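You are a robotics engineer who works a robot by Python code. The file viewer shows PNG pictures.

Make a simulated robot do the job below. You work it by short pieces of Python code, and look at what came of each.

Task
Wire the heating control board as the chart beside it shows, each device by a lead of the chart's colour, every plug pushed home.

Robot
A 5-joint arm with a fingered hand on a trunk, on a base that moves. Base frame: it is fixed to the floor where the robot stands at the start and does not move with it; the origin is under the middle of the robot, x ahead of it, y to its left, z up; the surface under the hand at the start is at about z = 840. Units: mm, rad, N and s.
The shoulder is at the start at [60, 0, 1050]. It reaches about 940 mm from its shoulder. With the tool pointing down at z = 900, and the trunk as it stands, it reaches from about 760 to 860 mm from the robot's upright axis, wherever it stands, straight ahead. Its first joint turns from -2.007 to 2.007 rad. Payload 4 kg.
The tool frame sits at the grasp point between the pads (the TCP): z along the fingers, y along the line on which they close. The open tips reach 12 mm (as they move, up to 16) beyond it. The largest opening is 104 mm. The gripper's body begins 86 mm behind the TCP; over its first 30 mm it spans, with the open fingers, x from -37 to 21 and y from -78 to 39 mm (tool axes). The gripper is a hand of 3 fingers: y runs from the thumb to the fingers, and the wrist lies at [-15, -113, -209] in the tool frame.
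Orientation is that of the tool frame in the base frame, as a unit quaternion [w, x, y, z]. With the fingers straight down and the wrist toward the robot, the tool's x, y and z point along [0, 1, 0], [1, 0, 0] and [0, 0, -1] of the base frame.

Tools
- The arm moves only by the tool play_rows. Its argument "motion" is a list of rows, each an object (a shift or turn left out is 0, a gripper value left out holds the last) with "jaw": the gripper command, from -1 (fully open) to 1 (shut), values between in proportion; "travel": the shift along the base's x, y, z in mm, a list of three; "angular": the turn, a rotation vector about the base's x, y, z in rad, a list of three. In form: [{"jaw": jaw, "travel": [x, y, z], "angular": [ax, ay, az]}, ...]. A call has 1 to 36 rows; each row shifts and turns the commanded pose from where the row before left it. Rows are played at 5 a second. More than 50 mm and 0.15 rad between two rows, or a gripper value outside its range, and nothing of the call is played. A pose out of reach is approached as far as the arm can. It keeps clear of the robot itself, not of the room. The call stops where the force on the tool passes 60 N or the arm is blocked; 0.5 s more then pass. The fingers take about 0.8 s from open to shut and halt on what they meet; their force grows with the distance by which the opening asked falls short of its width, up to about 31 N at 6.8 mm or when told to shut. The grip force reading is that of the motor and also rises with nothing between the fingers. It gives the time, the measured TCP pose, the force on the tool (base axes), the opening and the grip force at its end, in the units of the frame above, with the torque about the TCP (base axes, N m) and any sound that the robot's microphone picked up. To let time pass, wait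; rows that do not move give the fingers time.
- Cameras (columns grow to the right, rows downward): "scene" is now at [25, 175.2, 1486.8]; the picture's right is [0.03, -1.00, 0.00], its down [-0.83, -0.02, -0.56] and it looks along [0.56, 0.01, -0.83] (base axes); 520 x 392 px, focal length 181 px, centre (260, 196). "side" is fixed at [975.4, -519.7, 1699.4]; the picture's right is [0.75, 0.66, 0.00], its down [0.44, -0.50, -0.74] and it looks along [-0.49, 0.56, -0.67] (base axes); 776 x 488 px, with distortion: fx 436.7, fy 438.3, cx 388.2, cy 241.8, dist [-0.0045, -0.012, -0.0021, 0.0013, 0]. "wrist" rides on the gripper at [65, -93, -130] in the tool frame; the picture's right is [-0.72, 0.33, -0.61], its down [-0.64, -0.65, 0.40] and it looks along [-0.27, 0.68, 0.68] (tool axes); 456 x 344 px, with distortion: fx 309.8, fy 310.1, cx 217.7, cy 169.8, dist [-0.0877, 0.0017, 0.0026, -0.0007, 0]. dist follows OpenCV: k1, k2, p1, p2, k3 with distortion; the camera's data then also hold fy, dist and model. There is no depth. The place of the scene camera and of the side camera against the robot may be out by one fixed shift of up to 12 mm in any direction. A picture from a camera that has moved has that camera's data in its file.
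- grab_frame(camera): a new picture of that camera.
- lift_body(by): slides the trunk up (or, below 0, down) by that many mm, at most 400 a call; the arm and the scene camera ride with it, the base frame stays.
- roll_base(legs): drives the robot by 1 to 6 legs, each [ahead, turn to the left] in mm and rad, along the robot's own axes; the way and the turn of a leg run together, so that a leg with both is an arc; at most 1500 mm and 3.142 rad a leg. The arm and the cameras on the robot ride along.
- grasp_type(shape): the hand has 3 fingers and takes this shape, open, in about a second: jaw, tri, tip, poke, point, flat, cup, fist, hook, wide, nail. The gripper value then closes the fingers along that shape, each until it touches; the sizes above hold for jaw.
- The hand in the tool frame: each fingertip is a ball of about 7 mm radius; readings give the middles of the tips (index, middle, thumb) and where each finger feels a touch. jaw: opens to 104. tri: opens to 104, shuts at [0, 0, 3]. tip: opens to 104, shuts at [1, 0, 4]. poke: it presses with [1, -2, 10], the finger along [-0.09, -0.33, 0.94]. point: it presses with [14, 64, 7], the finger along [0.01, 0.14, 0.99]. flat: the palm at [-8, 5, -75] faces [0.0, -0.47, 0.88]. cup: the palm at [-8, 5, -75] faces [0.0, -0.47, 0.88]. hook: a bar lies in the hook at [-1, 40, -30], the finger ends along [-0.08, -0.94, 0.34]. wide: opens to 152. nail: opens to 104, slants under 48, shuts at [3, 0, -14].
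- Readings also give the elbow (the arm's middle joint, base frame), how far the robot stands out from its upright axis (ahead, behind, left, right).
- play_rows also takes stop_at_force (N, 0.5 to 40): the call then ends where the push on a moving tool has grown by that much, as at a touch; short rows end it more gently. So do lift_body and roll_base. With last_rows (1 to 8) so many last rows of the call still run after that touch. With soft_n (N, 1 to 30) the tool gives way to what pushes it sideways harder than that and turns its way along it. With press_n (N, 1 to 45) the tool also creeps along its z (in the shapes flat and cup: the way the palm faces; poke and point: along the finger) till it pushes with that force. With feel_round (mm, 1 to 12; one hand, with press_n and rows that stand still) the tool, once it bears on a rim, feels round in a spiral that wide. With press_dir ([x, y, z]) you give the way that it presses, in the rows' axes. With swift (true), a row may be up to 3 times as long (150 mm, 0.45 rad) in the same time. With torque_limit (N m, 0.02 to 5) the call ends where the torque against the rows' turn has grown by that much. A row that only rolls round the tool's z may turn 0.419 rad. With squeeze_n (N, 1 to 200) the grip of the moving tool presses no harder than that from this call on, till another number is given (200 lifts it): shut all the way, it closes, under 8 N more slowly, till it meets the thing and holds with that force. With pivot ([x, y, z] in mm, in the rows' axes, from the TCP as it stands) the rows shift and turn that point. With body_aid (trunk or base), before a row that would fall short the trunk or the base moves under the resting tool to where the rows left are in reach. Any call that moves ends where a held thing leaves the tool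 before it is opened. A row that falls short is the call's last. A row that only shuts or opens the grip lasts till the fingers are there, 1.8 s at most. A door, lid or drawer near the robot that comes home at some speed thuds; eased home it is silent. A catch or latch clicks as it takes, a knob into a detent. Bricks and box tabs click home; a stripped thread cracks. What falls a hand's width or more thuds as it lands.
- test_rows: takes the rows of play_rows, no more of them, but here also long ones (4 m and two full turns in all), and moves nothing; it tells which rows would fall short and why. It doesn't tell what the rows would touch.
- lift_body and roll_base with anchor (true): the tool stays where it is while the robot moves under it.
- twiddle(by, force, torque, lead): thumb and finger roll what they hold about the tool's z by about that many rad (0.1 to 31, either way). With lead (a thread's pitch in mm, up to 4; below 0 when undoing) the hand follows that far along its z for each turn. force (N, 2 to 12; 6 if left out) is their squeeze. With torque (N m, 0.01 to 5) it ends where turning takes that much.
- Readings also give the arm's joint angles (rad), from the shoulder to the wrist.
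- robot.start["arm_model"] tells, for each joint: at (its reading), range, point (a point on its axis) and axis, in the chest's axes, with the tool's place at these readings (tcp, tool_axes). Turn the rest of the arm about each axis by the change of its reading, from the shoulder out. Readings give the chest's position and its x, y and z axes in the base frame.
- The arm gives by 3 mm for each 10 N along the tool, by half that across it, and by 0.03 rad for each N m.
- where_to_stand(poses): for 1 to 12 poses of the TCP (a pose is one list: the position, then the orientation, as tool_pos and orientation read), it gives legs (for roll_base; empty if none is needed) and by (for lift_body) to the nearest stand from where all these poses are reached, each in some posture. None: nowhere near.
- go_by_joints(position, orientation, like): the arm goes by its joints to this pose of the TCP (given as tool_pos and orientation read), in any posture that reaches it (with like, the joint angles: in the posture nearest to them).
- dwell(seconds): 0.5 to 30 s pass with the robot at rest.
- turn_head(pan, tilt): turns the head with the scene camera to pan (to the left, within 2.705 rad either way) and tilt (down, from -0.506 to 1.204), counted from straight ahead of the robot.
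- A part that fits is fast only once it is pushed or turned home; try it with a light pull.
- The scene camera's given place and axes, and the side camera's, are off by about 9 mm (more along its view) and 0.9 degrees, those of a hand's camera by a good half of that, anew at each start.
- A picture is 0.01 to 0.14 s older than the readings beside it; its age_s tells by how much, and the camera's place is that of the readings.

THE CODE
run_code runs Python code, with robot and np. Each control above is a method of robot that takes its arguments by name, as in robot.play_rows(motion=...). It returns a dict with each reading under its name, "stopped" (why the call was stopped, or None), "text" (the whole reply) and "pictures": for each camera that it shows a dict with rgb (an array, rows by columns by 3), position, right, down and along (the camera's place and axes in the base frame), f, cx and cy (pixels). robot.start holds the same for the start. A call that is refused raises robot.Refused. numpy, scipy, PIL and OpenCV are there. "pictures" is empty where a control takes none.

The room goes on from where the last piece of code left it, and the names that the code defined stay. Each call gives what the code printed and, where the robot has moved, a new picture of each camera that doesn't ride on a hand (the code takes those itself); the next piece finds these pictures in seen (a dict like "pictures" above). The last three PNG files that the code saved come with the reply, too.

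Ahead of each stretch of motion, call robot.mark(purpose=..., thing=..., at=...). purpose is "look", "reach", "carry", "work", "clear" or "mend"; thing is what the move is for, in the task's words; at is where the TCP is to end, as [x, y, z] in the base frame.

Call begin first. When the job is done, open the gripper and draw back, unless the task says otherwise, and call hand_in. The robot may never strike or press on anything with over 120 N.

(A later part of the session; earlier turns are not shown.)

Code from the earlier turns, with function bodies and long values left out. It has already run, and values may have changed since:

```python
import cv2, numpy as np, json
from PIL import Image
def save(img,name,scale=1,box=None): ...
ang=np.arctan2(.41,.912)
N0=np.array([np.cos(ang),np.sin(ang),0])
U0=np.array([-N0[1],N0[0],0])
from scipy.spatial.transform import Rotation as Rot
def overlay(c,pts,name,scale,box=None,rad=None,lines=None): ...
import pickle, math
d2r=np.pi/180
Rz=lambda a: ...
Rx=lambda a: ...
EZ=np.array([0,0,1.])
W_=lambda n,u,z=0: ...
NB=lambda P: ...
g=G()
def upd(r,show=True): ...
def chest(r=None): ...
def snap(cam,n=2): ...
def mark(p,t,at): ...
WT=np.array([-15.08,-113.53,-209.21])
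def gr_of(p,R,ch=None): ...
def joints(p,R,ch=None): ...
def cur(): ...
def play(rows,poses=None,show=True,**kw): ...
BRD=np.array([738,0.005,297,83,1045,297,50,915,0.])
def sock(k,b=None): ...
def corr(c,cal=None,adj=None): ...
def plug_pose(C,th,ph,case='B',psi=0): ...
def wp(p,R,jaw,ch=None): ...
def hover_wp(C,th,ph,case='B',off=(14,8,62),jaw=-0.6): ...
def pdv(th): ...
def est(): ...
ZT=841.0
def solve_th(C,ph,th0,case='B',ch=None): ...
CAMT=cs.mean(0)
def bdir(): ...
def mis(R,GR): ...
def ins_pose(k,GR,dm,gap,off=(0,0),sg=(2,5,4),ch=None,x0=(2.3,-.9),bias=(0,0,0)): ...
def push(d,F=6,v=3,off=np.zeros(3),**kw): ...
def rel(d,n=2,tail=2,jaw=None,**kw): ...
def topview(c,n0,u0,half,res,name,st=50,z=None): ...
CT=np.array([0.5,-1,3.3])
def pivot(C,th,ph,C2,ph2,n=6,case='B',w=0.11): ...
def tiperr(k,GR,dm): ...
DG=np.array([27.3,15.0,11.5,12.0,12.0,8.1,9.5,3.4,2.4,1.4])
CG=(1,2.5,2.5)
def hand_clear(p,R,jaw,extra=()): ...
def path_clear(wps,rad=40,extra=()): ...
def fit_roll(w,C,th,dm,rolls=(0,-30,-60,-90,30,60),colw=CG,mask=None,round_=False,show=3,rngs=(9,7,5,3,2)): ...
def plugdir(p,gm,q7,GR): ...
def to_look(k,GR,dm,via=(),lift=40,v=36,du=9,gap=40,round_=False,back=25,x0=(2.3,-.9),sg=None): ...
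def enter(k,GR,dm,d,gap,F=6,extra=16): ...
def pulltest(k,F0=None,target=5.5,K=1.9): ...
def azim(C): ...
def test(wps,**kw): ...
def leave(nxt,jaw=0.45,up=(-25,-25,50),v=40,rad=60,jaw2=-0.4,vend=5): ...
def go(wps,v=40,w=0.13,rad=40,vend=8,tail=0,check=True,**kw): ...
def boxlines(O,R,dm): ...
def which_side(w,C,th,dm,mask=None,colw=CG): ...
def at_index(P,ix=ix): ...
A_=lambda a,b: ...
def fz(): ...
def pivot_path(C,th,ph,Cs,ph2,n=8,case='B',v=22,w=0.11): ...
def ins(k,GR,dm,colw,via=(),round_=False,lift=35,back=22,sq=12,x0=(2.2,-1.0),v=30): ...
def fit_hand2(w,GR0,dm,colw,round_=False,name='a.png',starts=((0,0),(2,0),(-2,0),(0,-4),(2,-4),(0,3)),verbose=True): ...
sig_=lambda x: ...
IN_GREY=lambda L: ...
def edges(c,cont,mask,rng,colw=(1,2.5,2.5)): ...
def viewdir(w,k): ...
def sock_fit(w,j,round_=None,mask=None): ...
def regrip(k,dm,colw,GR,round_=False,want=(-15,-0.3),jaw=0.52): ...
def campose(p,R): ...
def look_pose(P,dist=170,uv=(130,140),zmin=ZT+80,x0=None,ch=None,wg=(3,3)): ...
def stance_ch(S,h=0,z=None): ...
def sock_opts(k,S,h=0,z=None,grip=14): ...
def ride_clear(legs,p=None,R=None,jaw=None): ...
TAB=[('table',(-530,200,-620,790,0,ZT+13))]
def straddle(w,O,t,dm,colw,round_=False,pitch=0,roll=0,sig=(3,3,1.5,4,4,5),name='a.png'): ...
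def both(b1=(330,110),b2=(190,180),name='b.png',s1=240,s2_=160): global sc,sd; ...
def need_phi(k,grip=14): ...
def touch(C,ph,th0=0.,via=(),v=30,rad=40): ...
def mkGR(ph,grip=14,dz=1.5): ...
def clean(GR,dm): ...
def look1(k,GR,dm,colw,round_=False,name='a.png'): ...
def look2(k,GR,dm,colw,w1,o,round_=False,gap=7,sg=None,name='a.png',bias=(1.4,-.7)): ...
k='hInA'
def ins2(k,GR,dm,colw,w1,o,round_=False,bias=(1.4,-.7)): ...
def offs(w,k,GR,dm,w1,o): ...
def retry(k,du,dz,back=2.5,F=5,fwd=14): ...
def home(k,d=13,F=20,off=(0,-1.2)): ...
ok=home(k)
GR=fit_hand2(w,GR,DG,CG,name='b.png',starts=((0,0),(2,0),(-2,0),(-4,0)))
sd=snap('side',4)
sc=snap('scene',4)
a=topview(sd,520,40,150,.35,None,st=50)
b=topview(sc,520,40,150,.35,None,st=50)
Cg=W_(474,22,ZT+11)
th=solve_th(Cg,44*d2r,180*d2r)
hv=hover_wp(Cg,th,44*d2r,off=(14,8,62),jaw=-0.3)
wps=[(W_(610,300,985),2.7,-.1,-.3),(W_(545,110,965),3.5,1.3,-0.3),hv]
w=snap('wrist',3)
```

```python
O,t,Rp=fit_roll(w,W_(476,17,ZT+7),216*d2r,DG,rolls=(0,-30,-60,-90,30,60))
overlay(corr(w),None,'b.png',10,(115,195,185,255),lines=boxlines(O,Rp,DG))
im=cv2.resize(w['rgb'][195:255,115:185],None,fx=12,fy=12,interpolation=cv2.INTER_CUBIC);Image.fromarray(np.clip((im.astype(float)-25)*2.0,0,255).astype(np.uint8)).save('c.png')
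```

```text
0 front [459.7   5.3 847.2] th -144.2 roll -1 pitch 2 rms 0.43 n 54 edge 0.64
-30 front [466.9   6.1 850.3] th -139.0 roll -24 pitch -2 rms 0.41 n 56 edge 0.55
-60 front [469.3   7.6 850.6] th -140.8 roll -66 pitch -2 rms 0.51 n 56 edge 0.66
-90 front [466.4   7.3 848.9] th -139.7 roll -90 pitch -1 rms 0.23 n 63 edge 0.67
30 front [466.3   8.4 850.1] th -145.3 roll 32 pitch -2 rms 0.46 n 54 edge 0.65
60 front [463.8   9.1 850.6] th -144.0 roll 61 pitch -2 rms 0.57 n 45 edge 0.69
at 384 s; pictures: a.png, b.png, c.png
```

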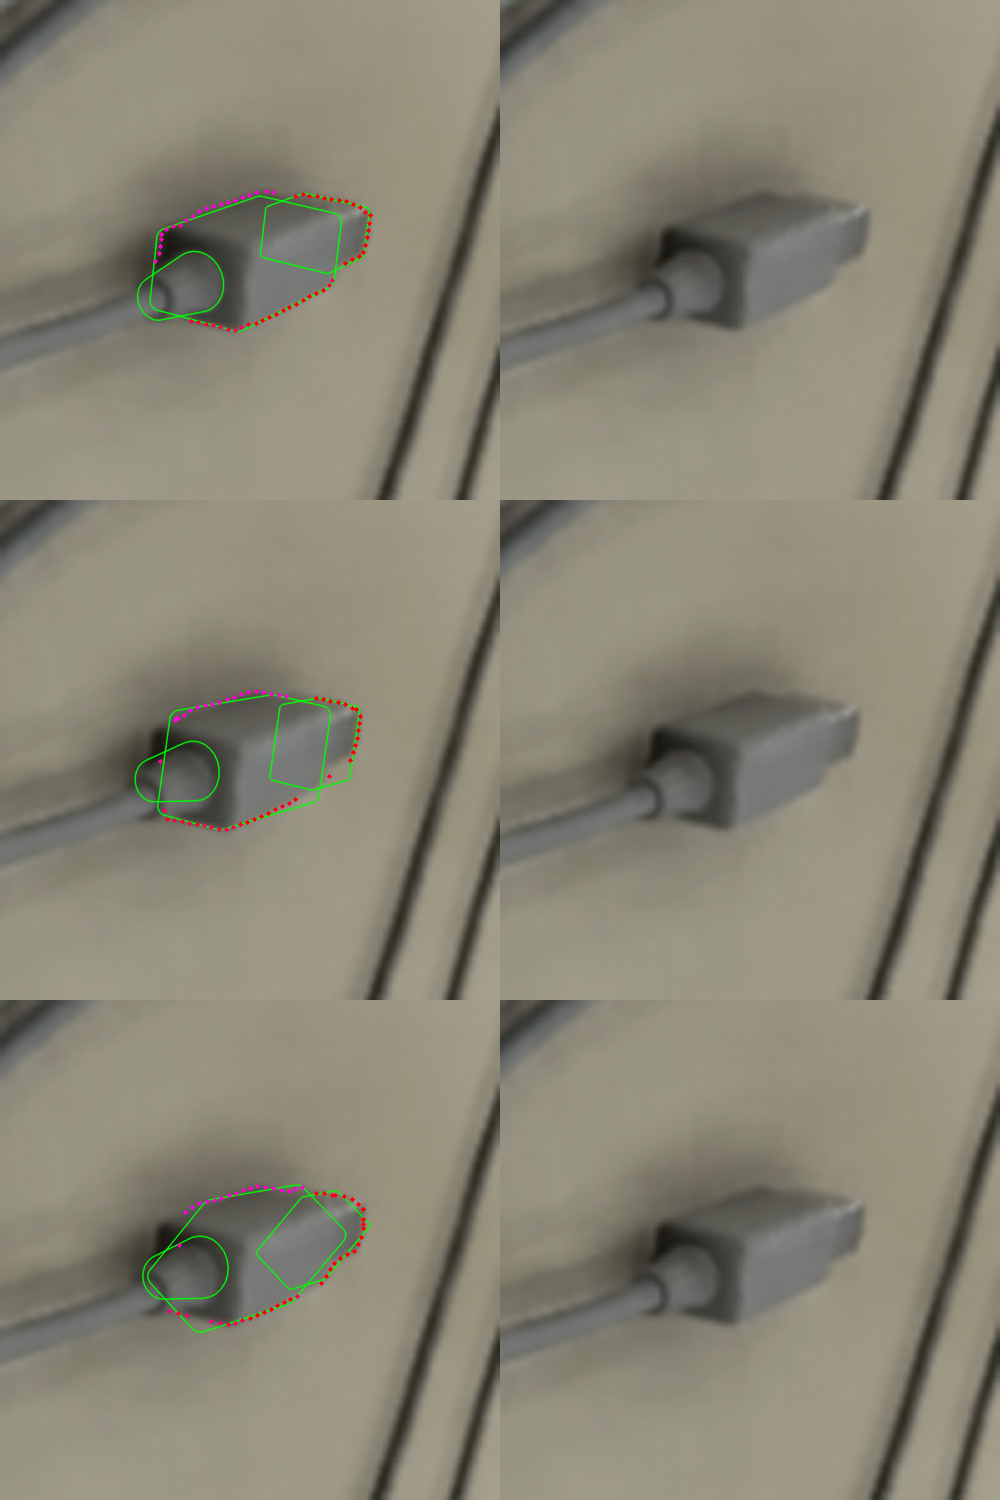

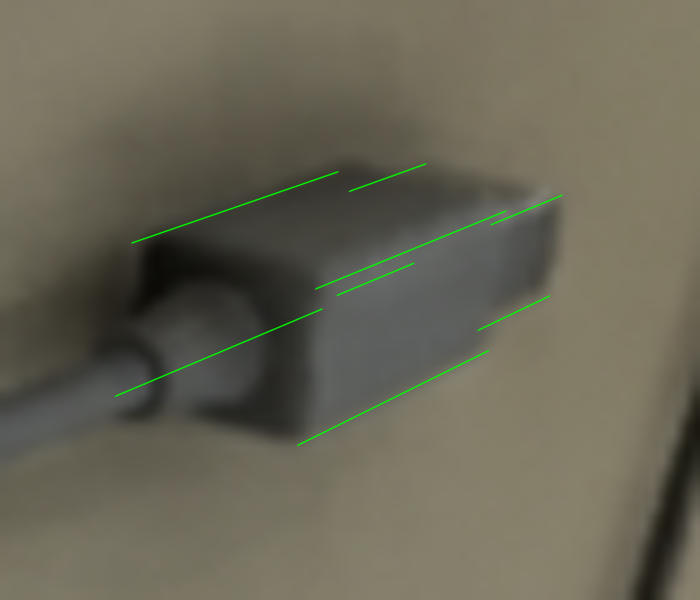

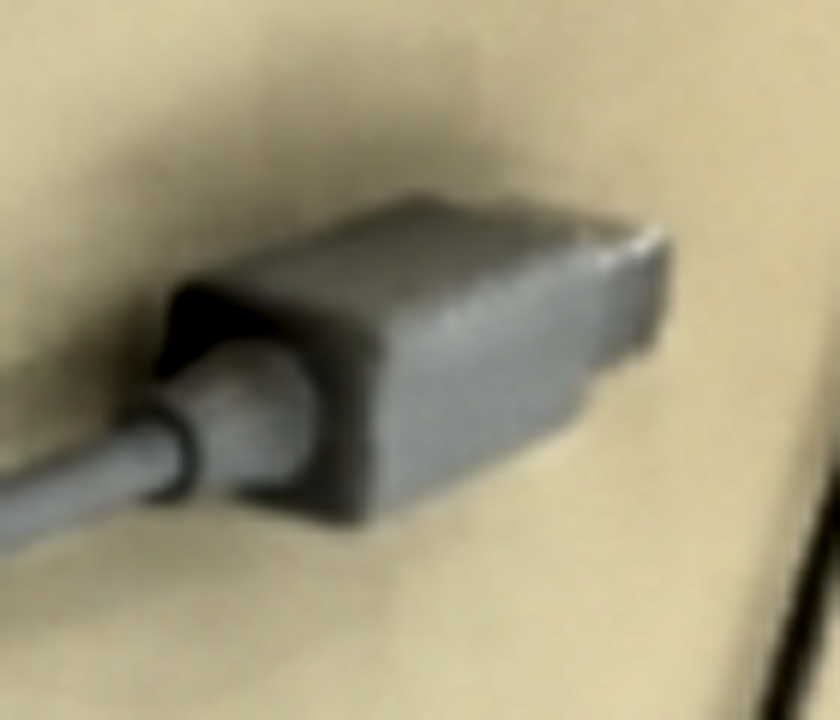

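```python
t0=t%(2*np.pi);P0_=O-Rp[:,0]*14;P0_[2]=ZT+9.0;P1_=W_(461,54,ZT+9.0);t1=187*d2r
jw=.48;yy=(62.5-52*jw)/2;ph=46*d2r;wps=[]
for s in (0,.25,.5,.75,1):
    tt=t0+(t1-t0)*s;Pm=P0_+(P1_-P0_)*s+pdv(tt)*4*s*(1-s)*3.0;I=Pm+pdv(tt+np.pi/2)*(13.65+(2.5 if s==0 else 0));C=I.copy()
    for i in range(3): th=solve_th(C,ph,np.pi);C=I-pdv(th+np.pi/2)*yy
    wps.append(wp(*plug_pose(C,th,ph),jw));print(NB(C).round(1),round(th/d2r,1))
wps=[(wps[0][0]+EZ*24,)+wps[0][1:]]+wps
print(path_clear(wps,[12,3,10,10,10],[('table',(-530,200,-620,790,0,ZT))]))
mark('reach','grey lead',wps[-1][0])
go(wps,v=14,rad=[12,3,10,10,10],vend=3)
w=snap('wrist',2);save(w['rgb'],'b.png',2)
pz,O_,R_=straddle(w,P1_+pdv(t1)*14-EZ*1.5,t1,DG,CG,roll=-np.pi/2,sig=(5,2,5,8,10,4))
print('th',math.atan2(R_[:,0]@U0,R_[:,0]@N0)/d2r)
```

```text
[490.3  22.6 850. ] 171.3
[480.3  31.7 850. ] 173.9
[473.   40.2 850. ] 176.2
[467.   49.6 850. ] 178.4
[462.6  59.2 850. ] 180.3
(1.2, 'table', array([ 1., 19.,  4.]))
t 386.5 stop: None | tcp nuz [465.   57.2 851.9] F nuz [ 1.   0.5 -0.1] w 26.4 gf 0.1 | base [ 219.3 -164.8 1287.9] -6.6 q [-0.929  1.314  1.543  1.269  2.094]
   >> joints allow a turn about the tool's z of: [0.0, 0.0]
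   err nuz [ 0.4 -1.1 -0.8] rot [ 0.03  0.25 -0.06]
offset [ 5.3 -1.3  1.6  2.  -1.9 -0.1] rms 0.27 n 50 pinch in plug [-20.9  -0.9  -6.7] front [442.1  49.6 849.9]
th -171.1018813549787
at 387 s; pictures: scene, side, b.png, a.png
```

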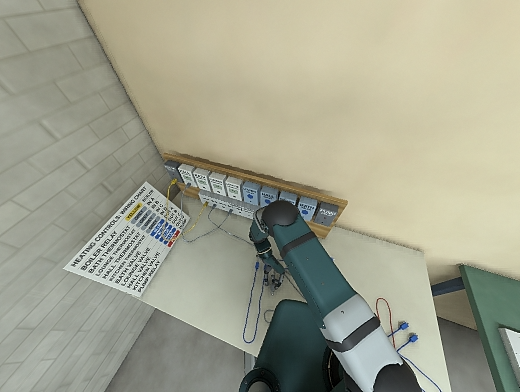

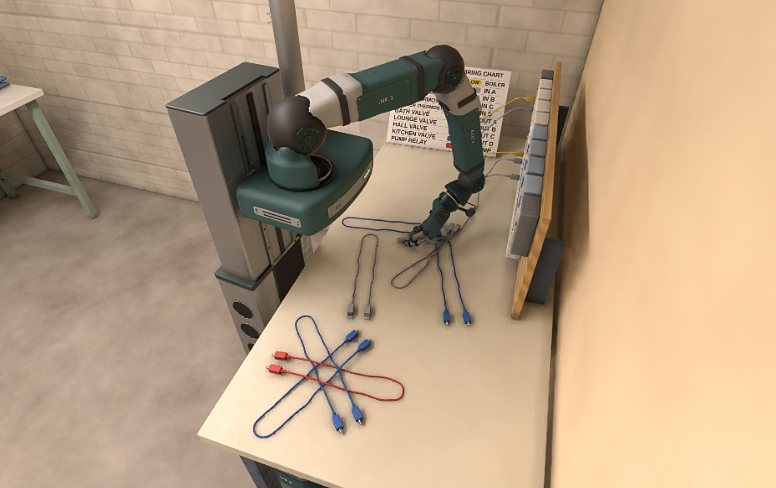

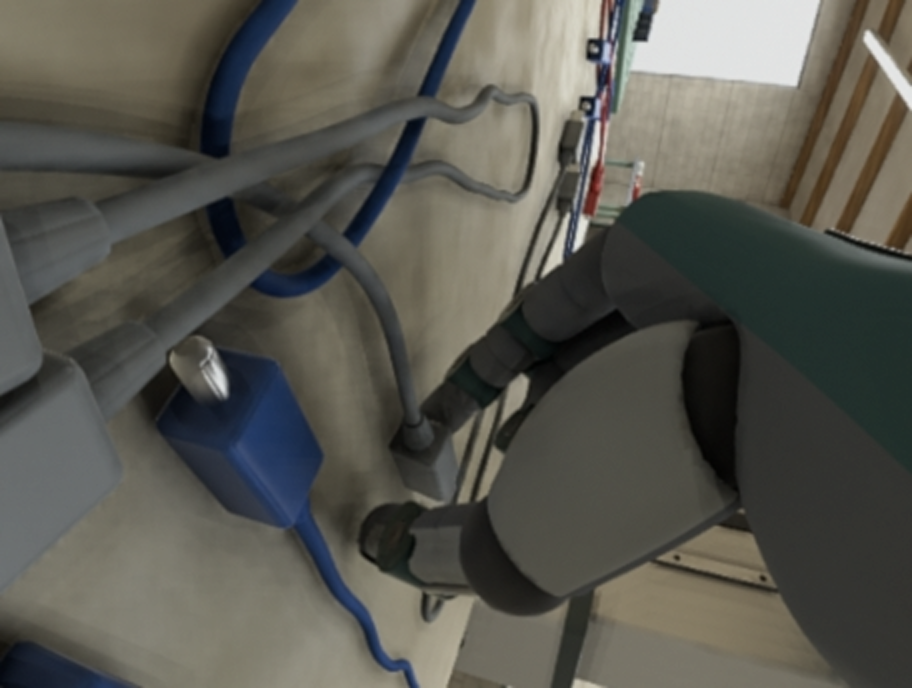

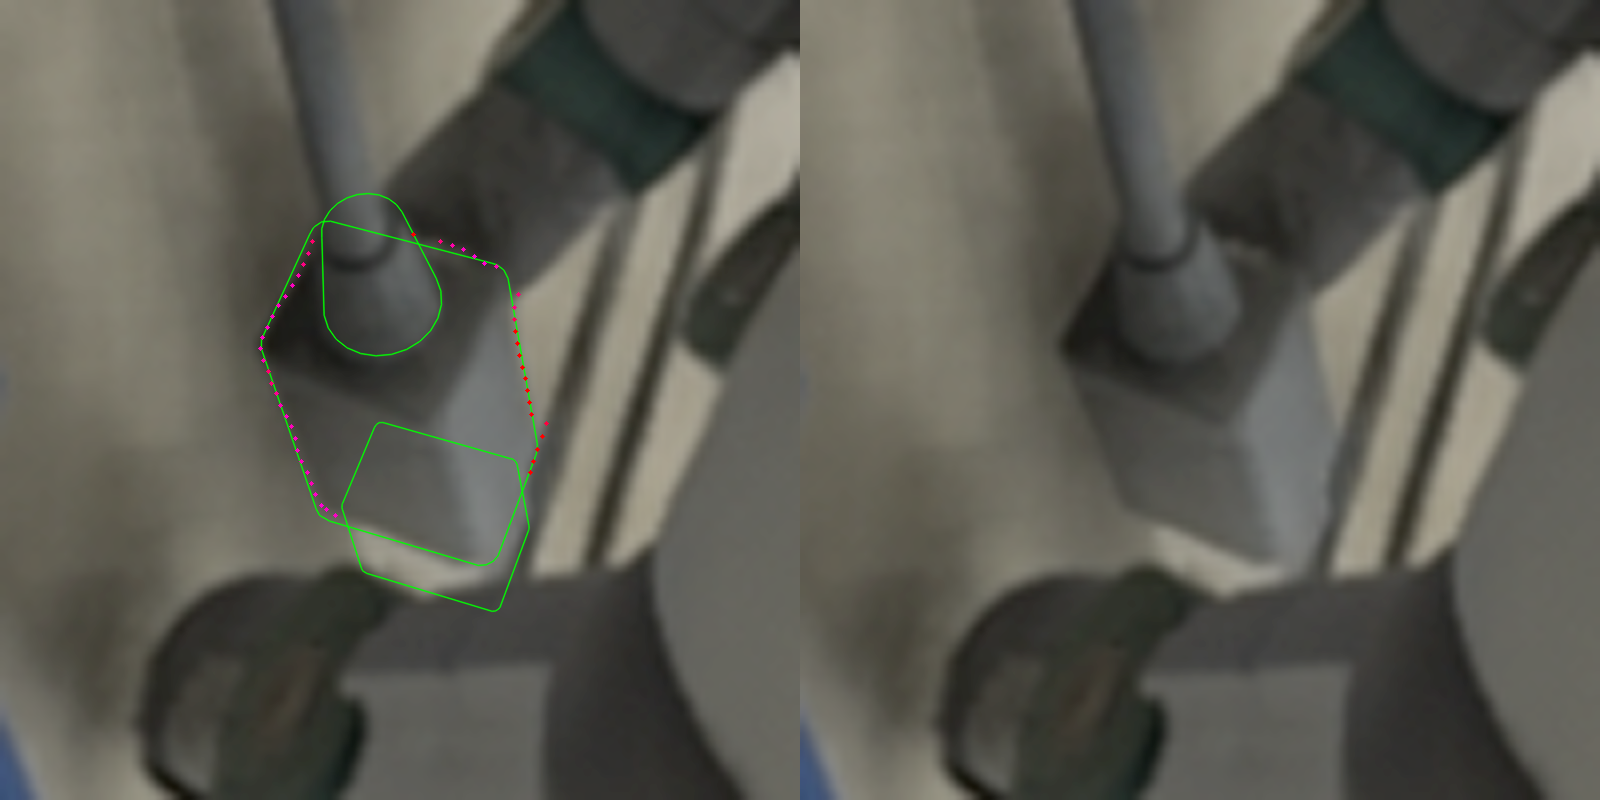

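```python
rel(pdv(186*d2r)*7+U0*1.5,2,0,show=False)
play([{'jaw':1}],squeeze_n=4)
DS=DG.copy();DS[1],DS[2],DS[4],DS[5]=DG[2],DG[1],DG[5],DG[4]
w=snap('wrist',2);GR=fit_hand2(w,mkGR(46*d2r,15,1),DS,CG,starts=((0,0),(2,0),(-2,0),(4,0),(0,-4)));save(w['rgb'],'b.png',2)
print(g.r['fingertips'])
```

```text
t 389.3 stop: None | tcp nuz [457.3  58.9 851.7] F nuz [0.3 0.9 0.4] w 6.1 gf 4.3 | base [ 219.4 -164.9 1287.9] -6.6 q [-0.946  1.311  1.557  1.258  2.094]
   >> mean force: [0.08, -0.01, 0.08] | touch: [[-0.6, 6.1, 5.0], -, [0.0, -7.2, 3.4]] | joints allow a turn about the tool's z of: [0.0, 0.0]
pinch in plug [-15.6  -0.2   0.6] phi 46.6 yaw 0.1 roll -1.1 rms 0.23 n 37 scores [np.float64(0.42), np.float64(0.37), np.float64(0.37), np.float64(0.36), np.float64(0.36)] tips [[-18.1, -0.4, 23.8], [-17.5, -0.6, 23.3], [-17.4, -0.8, 23.2]]
[[0.5, 11.0, 4.7], [-8.7, -2.8, -53.0], [-0.1, -11.6, 3.1]]
at 389 s; pictures: scene, side, a.png, b.png
```

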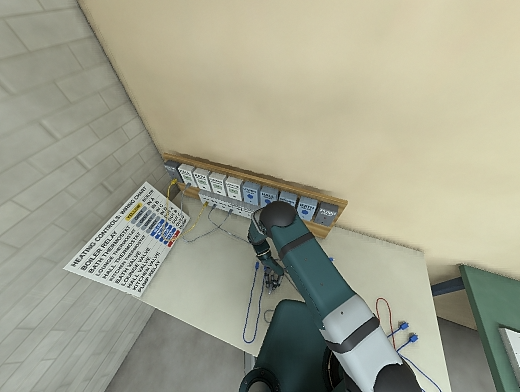

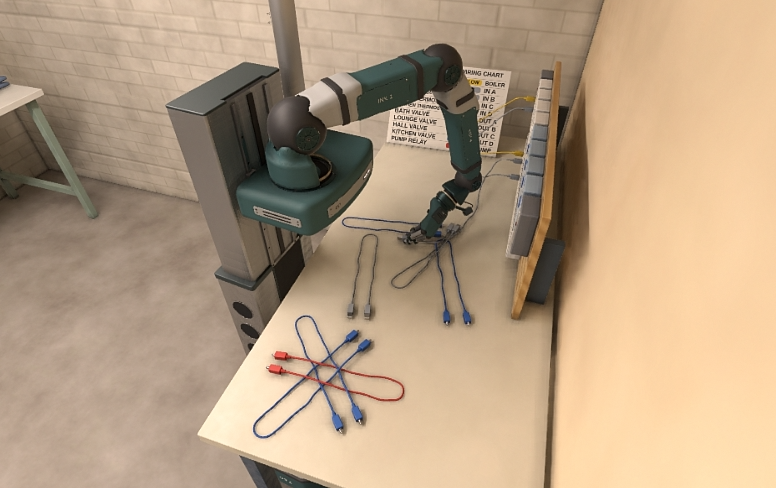

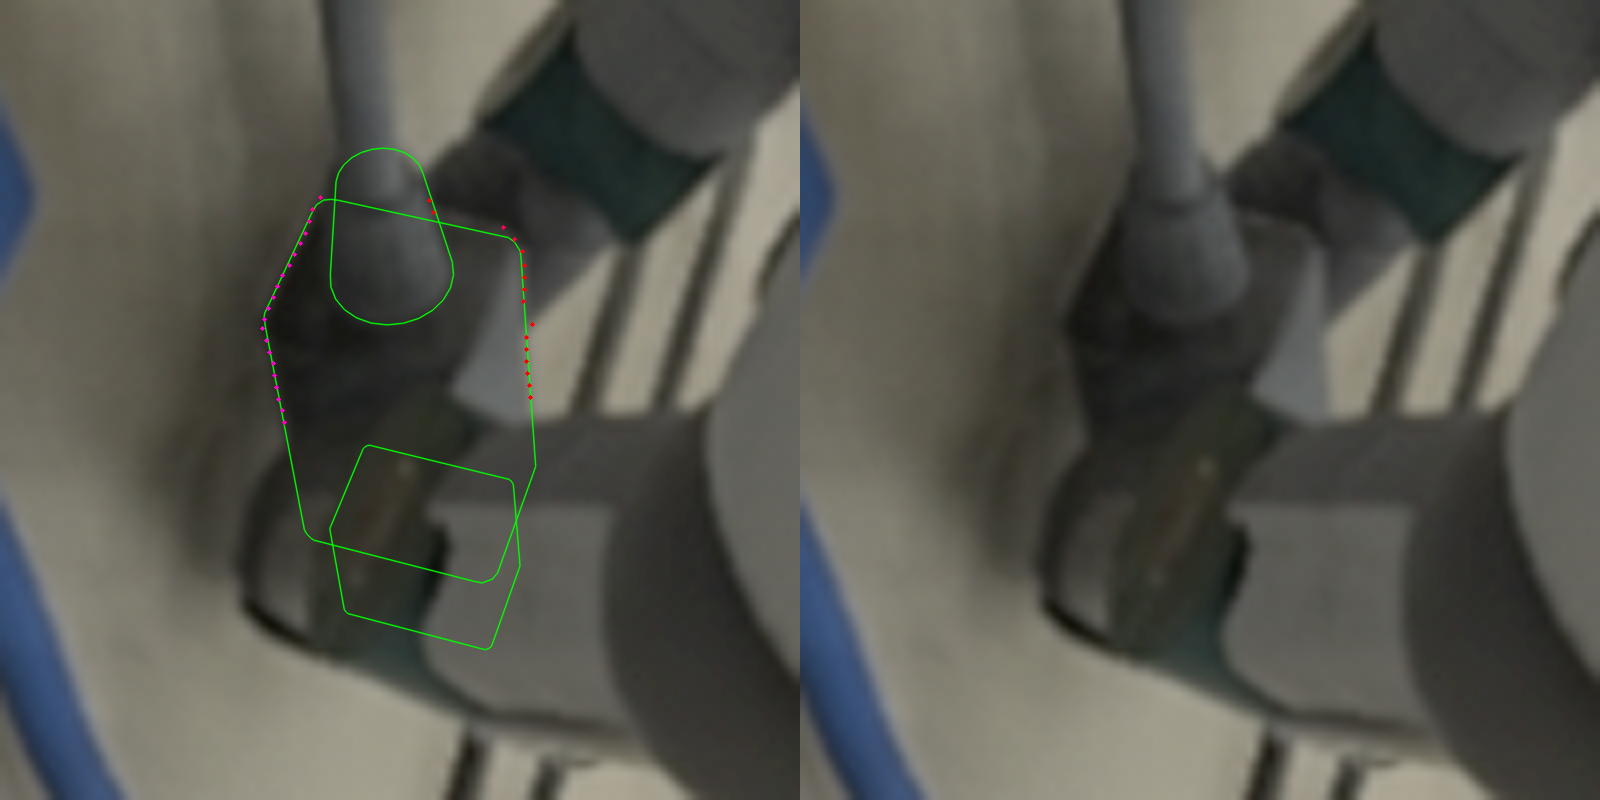

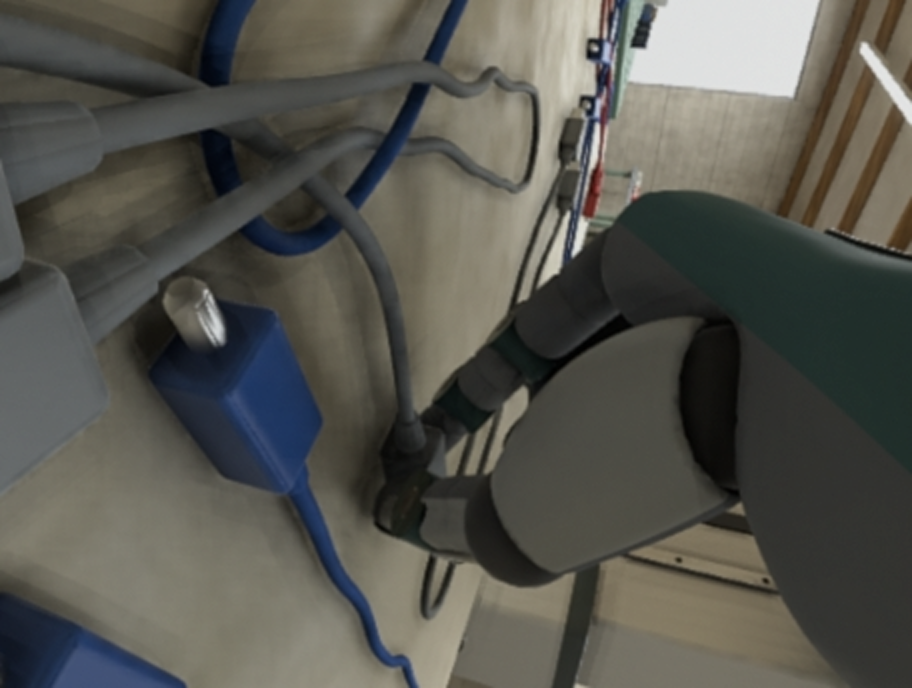

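```python
def mis(R,GR):
    Rb=Rz(ang-BRD[1]);return Rot.from_matrix(Rb.T@R@GR[1]@Rx(-g.roll)).as_rotvec()/d2r*[1,-1,1]
g.roll=np.pi/2
k='dBathT'
for phd in (32,34,36):
    pi_,Ri=ins_pose(k,mkGR(phd*d2r,15.5,.5),DS,-12,x0=(.93,0));print(phd,mis(Ri,mkGR(phd*d2r)).round(1),NB(pi_).round(),gr_of(pi_,Ri),[joints(pi_,Ri,(chest()[0]-EZ*dz,chest()[1])) for dz in (0,100)],hand_clear(pi_,Ri,1),NB(pi_+Ri@WT).round(),NB(pi_+Ri@CAMT[:3]).round())
```

```text
32 [ 0.1 -1.  -1.2] [ 724.  504. 1046.] (0.9332480201891752, 0.02035494308687505, 3.6109858794162454e-07) [(array([-1.084,  1.922,  0.357, -1.346,  0.02 ]), 696.1042167490698), (array([-1.084,  1.485,  0.953, -1.505,  0.02 ]), 650.9194035238111)] (7.5, 'dev', array([  0., -14.,   3.])) [618. 322. 934.] [595. 432. 954.]
34 [-0.   0.1  0.1] [ 724.  504. 1045.] (0.92433948593996, -0.0016045791885808797, 3.849192727781536e-07) [(array([-1.084,  1.962,  0.285, -1.322, -0.002]), 697.4525703848434), (array([-1.084,  1.492,  0.944, -1.512, -0.002]), 652.030676691275)] (7.3, 'dev', array([  0., -14.,   3.])) [618. 323. 931.] [596. 433. 952.]
36 [-0.1  1.2  1.4] [ 724.  503. 1045.] (0.9146808943272805, -0.023613813305558617, 4.07585803528708e-07) [(None, 699.0015610751547), (array([-1.085,  1.501,  0.934, -1.52 , -0.024]), 653.3309396026356)] (7.0, 'dev', array([  0., -14.,   3.])) [618. 323. 929.] [597. 433. 949.]
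at 389 s; pictures: none, as the robot has not moved
```

```python
p,R=cur();C=p+R@CT;gm,q7,_=gr_of(p,R);t=solve_th(C,46*d2r,np.pi);g.cmd=None
mark('carry','grey lead',sock(k)-bdir()*14)
t2=pivot(C,t,46*d2r,C+U0*2,33.5*d2r,n=4)
play([{'jaw':1}],squeeze_n=13,show=False)
w=snap('wrist',1);GR=fit_hand2(w,mkGR(35*d2r,15.5,.6),DS,CG,starts=((0,0),(0,3),(2,0)))
p,R=est();gm,q7,_=gr_of(p,R)
wps=[(p+EZ*55+N0*8,gm-.08,q7-.05,1),(W_(505,150,1010),3.2,1.45,1),(W_(560,270,1100),2.3,.7,1)]
print(path_clear(wps,[25,80]),[plugdir(*x[:3],GR) for x in wps],test(wps,v=34,w=.145,rad=[25,80]))
```

```text
t 390.5 stop: None | tcp nuz [457.1  60.4 852.5] F nuz [-0.4 -0.7  0.7] w 8.0 gf 4.1 | base [ 219.4 -164.9 1287.9] -6.6 q [-0.977  1.206  1.716  1.059  2.306]
   >> touch: [[0.1, 5.7, 5.1], -, [0.5, -6.9, 3.1]] | joints allow a turn about the tool's z of: [0.0, 0.0]
   err nuz [ 0.6 -0.4  0.4] rot [ 0.18 -0.02 -0.14]
pinch in plug [-14.7  -0.1   0.4] phi 37.9 yaw -0.2 roll -2.3 rms 0.28 n 45 scores [np.float64(0.35), np.float64(0.35), np.float64(0.34)] tips [[-20.3, -0.4, 20.2], [-19.9, -0.1, 20.1], [-20.1, -0.3, 20.0]]
(110.2, 'hub', array([  69., -103., -141.])) [(176, -6, -7), (-148, -26, -39), (-61, -67, 2)] every row is in reach
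fingertips at the last pose, as now bent (base frame): [[405.0, 486.0, 1098.0], [422.0, 448.0, 1147.0], [390.0, 468.0, 1098.0]]
at 391 s; pictures: scene, side, a.png
```

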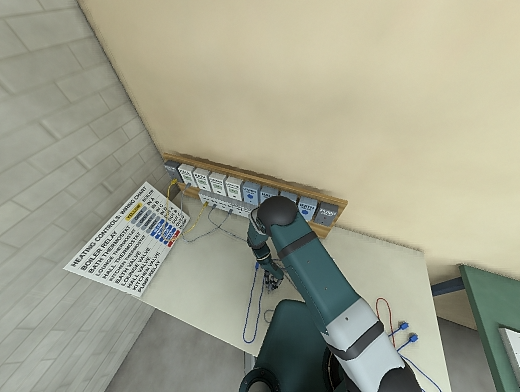

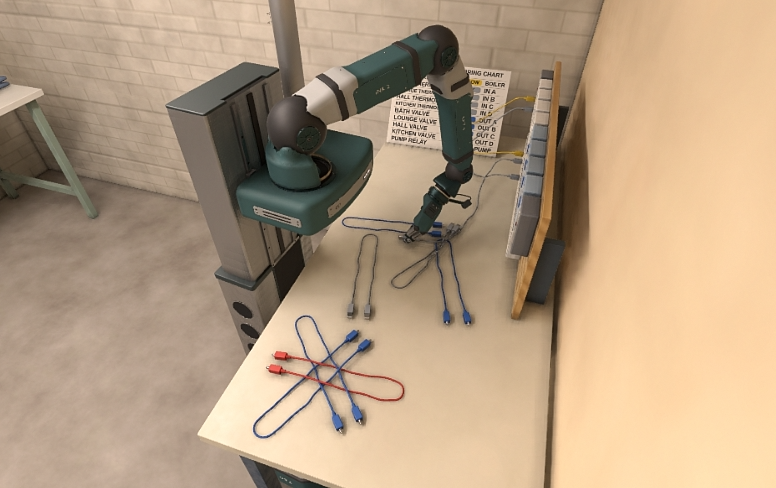

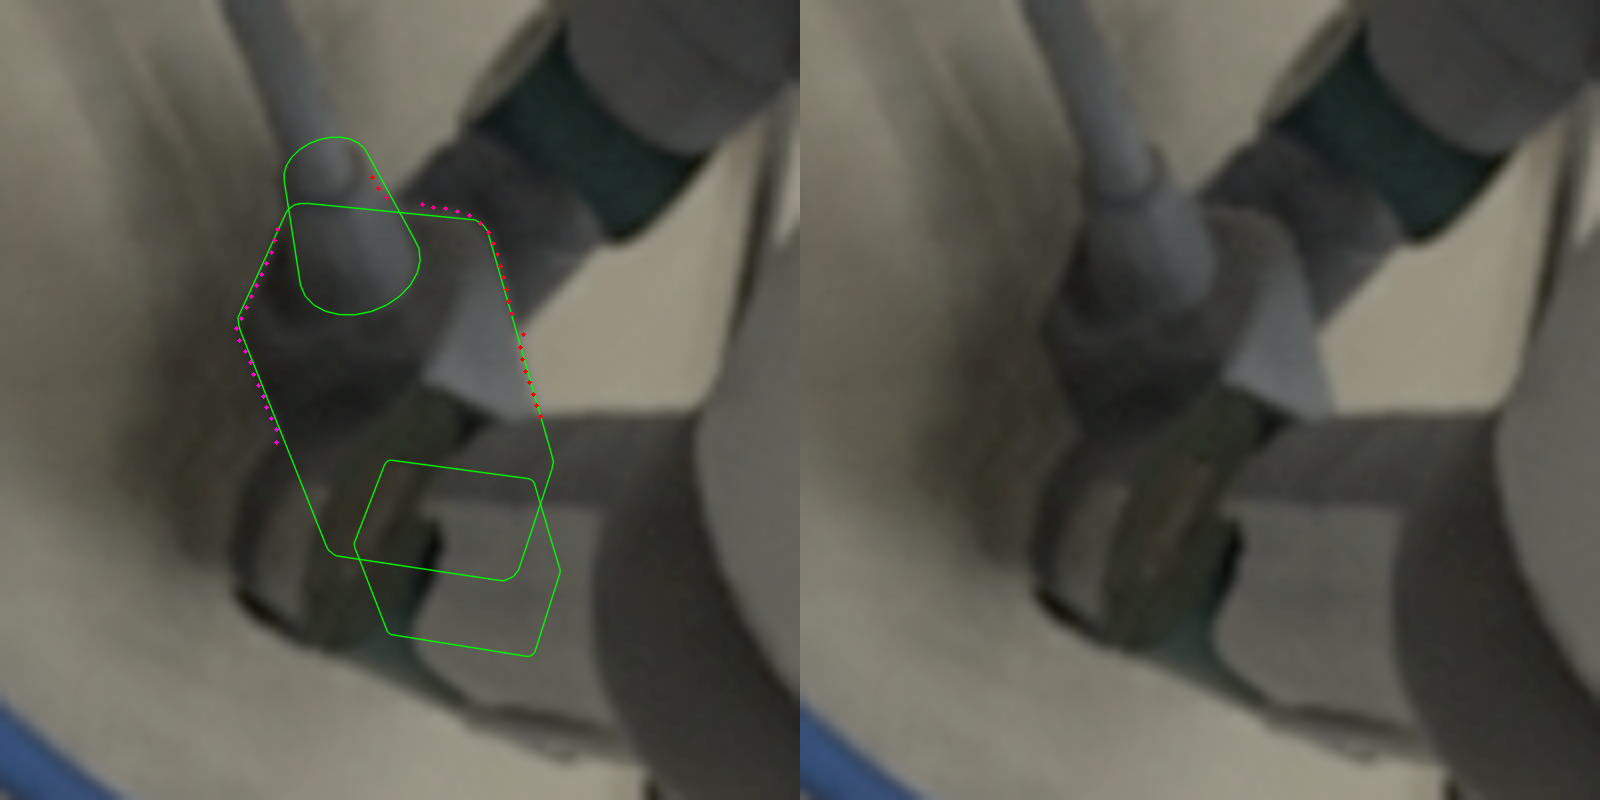

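```python
wps=[(p+EZ*55+N0*8,gm-.08,q7-.05,1),(W_(505,150,1000),3.2,1.1,1),(W_(555,265,1090),2.45,-.25,1)]
print([plugdir(*x[:3],GR) for x in wps])
go(wps,v=34,w=.145,rad=[25,80],vend=12)
w=snap('wrist',1);both();save(w['rgb'],'c.png',2)
GR=fit_hand2(w,GR,DS,CG,starts=((0,0),(0,-4)))
```

```text
[(176, -6, -7), (-129, -26, -40), (-21, -29, 0)]
t 396.7 stop: None | tcp nuz [ 553.3  264.3 1092.1] F nuz [-0.6 -0.9 -0.1] w 8.0 gf 13.1 | base [ 219.4 -164.9 1287.9] -6.6 q [-1.112  0.438  2.15  -0.136 -0.246]
   >> touch: [[1.0, 7.5, 3.6], -, [1.1, -6.0, 1.7]] | joints allow a turn about the tool's z of: [0.0, 0.0]
   err nuz [-1.7 -0.7  2.1] rot [-0.11  0.27 -0.01]
pinch in plug [-14.5  -0.    1. ] phi 34.0 yaw -1.7 roll -3.9 rms 0.40 n 47 scores [np.float64(0.59), np.float64(0.59)] tips [[-20.9, -1.2, 19.1], [-20.7, -0.9, 19.2]]
at 397 s; pictures: scene, side, b.png, c.png, a.png
```

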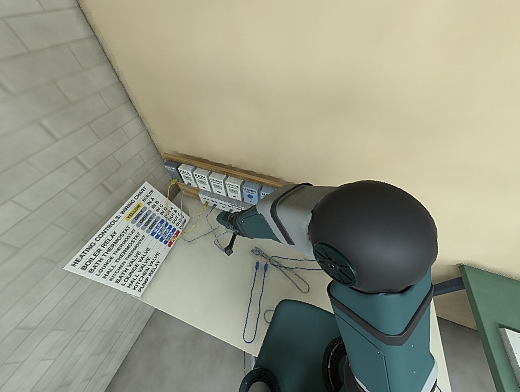

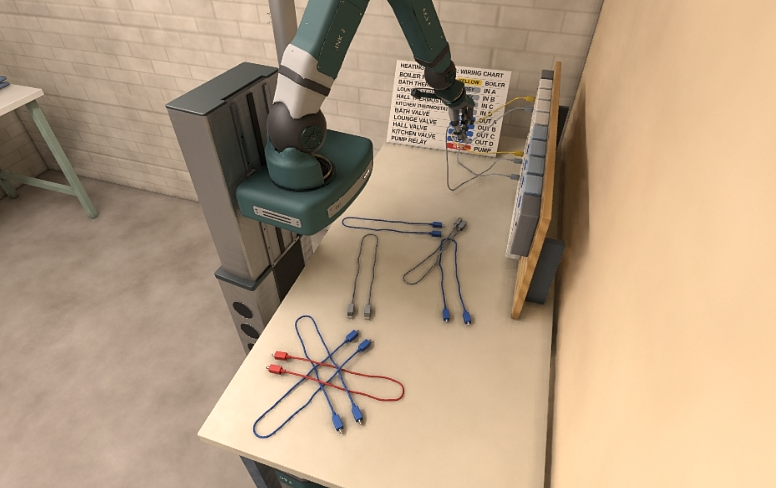

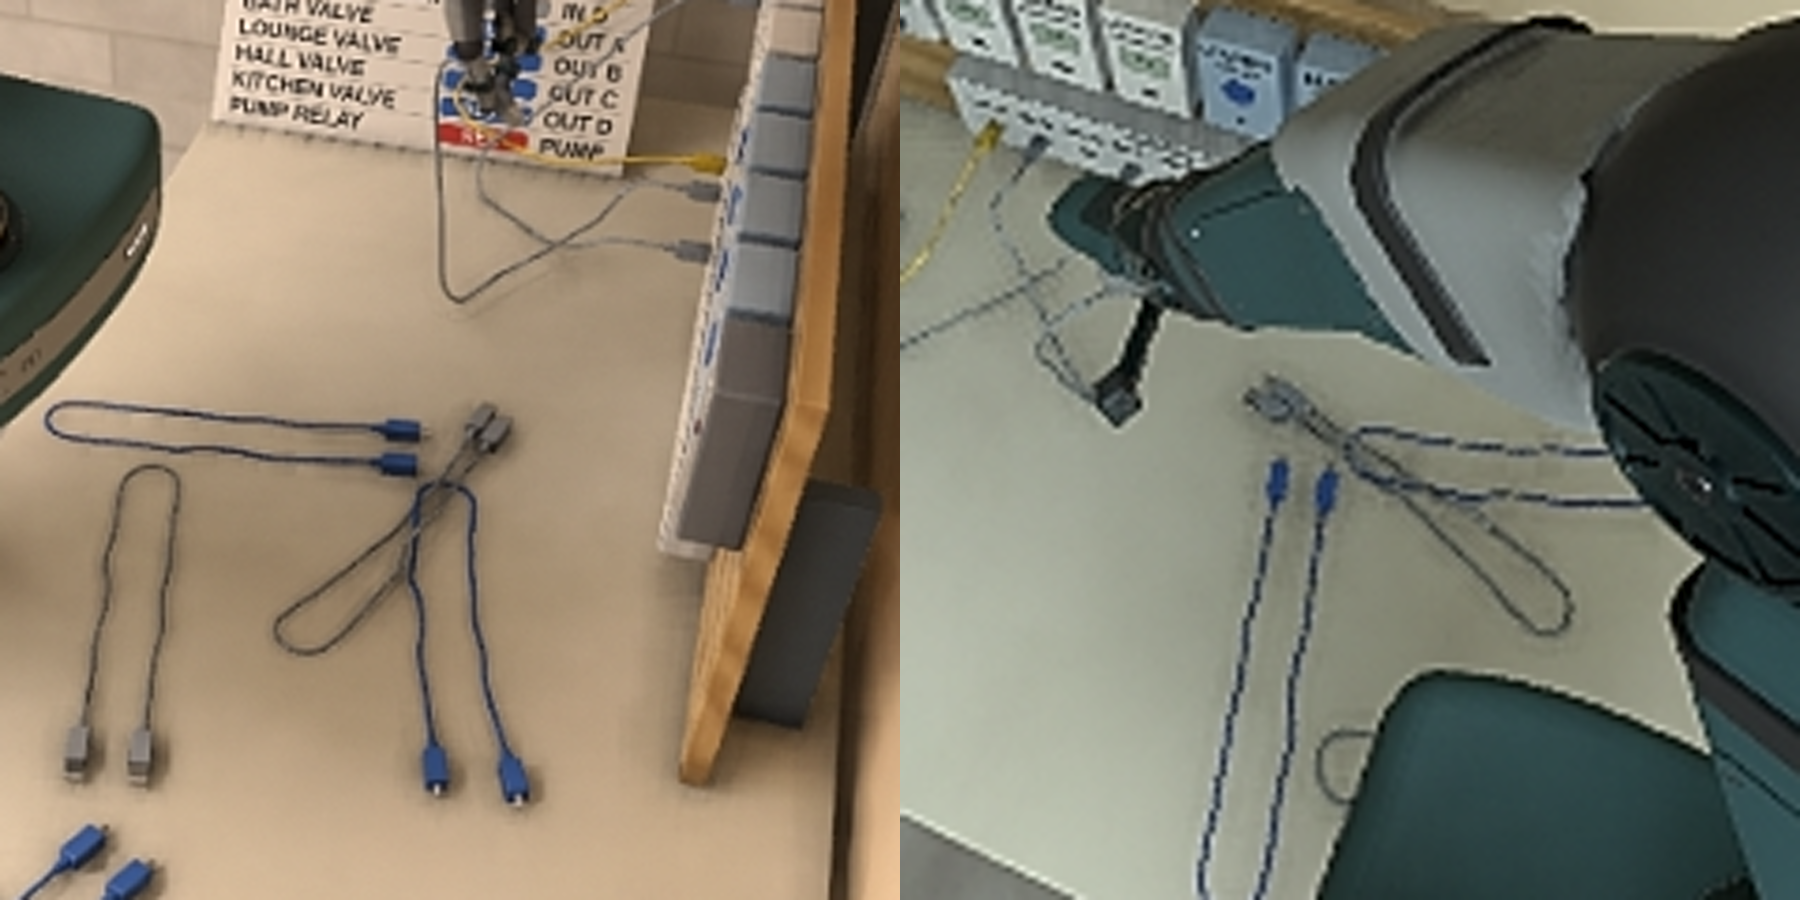

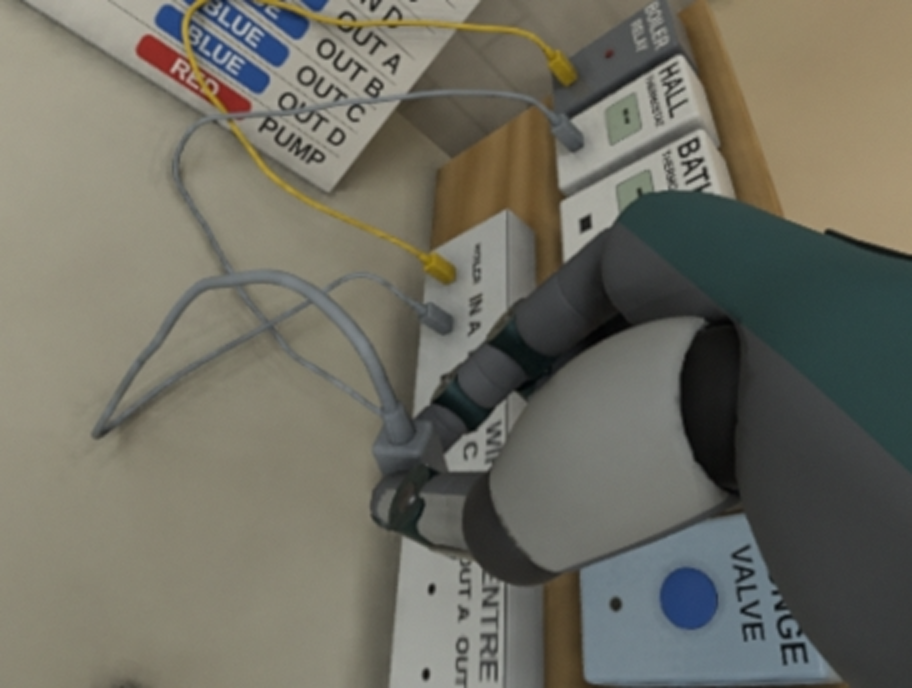

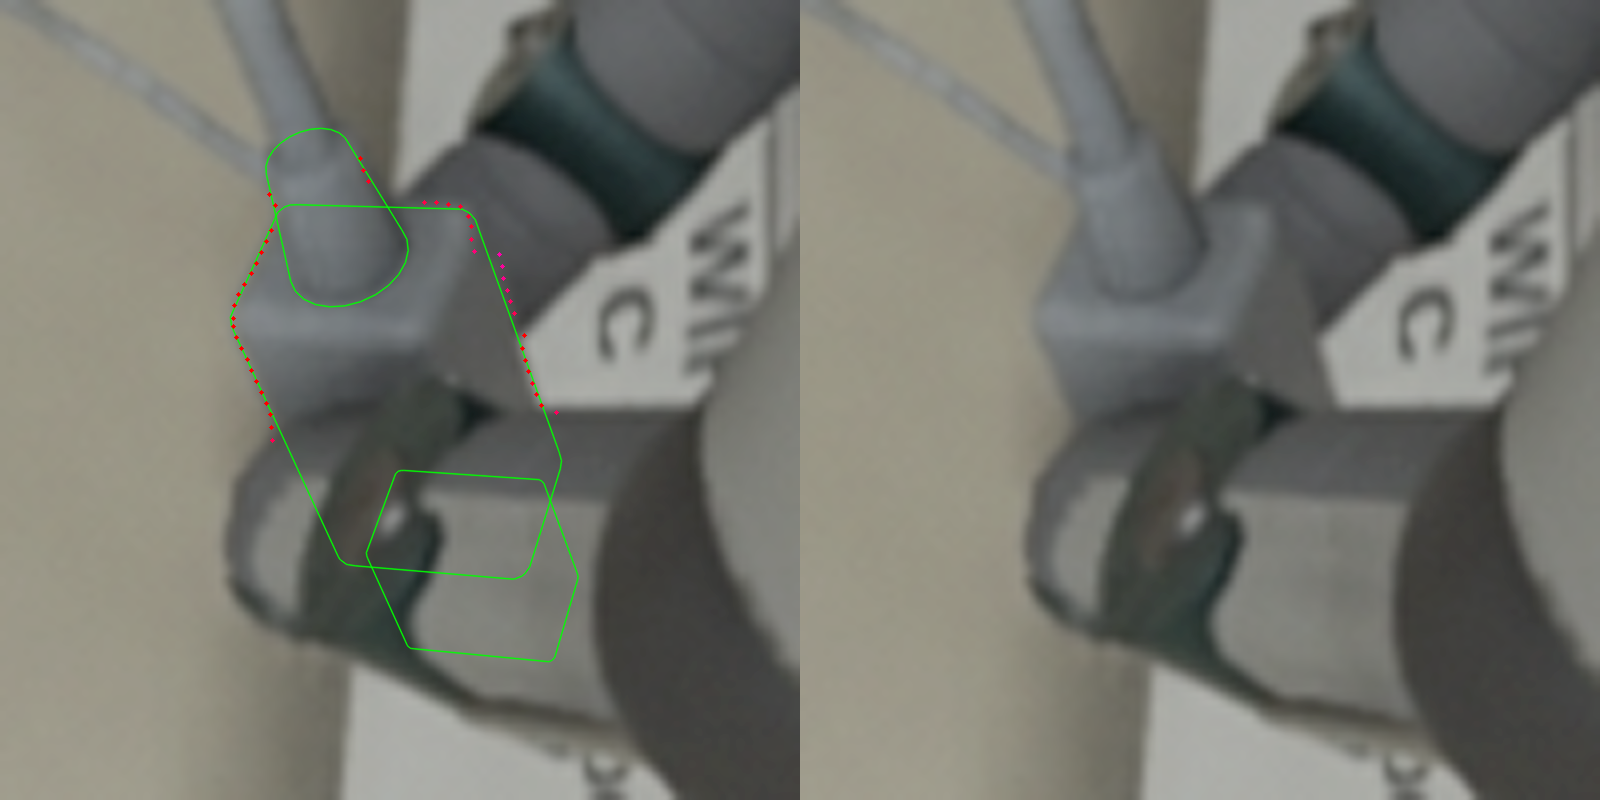

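```python
def lift(by,**kw):
    r=upd(robot.lift_body(by=by,**kw));g.cmd=None;return r
def to_look(k,GR,dm,via=(),lift=40,v=36,off=(9,2),gap=40,round_=False,back=25,x0=(2.3,-.9),sg=None,w=.14):
    p,R=est();gm,q7,_=gr_of(p,R);sg=sg or ((60,2,2) if round_ else (2,5,4))
    pi_,Ri=ins_pose(k,GR,dm,gap,off,x0=x0,sg=sg);e=wp(pi_,Ri,1)
    wps=([(p+EZ*lift,gm,q7,1)] if lift else [])+list(via)+([(pi_-bdir()*back,)+e[1:]] if back else [])+[e]
    rad=([25] if lift else [])+[60]*len(via)+[20,20];print('clear',path_clear(wps,rad,TAB[:0]),'mis',mis(Ri,GR).round(1))
    mark('carry',g.thing,pi_+bdir()*(gap+10))
    go(wps,v=v,w=w,rad=rad,vend=5)
lift(-75)
to_look(k,clean(GR,DS),DS,via=[(W_(600,420,1050),1.55,-.35,1)],lift=0,v=32,off=(-2,9),back=20,x0=(.93,0))
w1,GR,o=look1(k,GR,DS,CG);save(w1['rgb'],'c.png',2);both(b1=(330,40),b2=(130,140))
```

```text
t 398.3 stop: None | tcp nuz [ 555.1  265.9 1016.1] F nuz [-0.3  0.7 -1.1] w 8.0 gf 12.7 | base [ 219.1 -165.  1213. ] -6.6 q [-1.112  0.438  2.149 -0.134 -0.246]
   >> touch: [[0.5, 6.8, 3.5], -, [0.8, -6.4, 3.0]]
clear (57.8, 'dev', array([  0., -14.,   3.])) mis [-0.2  1.8  2. ]
t 402.2 stop: None | tcp nuz [ 673.8  498.3 1054.5] F nuz [ 0.4 -0.7 -0.9] w 8.1 gf 12.7 | base [ 219.2 -164.8 1213. ] -6.6 q [-1.136  1.461  1.093 -1.642 -0.033]
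   >> touch: [[1.3, 6.2, 3.4], -, [0.9, -5.9, 3.8]] | joints allow a turn about the tool's z of: [0.0, 0.0]
   err nuz [ 0.8 -2.5  0.8] rot [-0.08  0.02 -0.09]
pinch in plug [-11.8   0.1   1.1] phi 37.8 yaw 0.9 roll 2.8 rms 0.43 n 49 scores [np.float64(0.6), np.float64(0.6), np.float64(0.58)] tips [[-17.6, -0.4, 18.8], [-17.8, -0.5, 18.7], [-18.0, -0.7, 18.8]]
    dBathT du 0.2 dz 1.8 area 123 size 13.4 x 9.4 True
  tip-model [-41.3  -1.7  11.8] mis [-0.3  1.8  5.7]
at 403 s; pictures: scene, side, a.png, c.png, b.png
```

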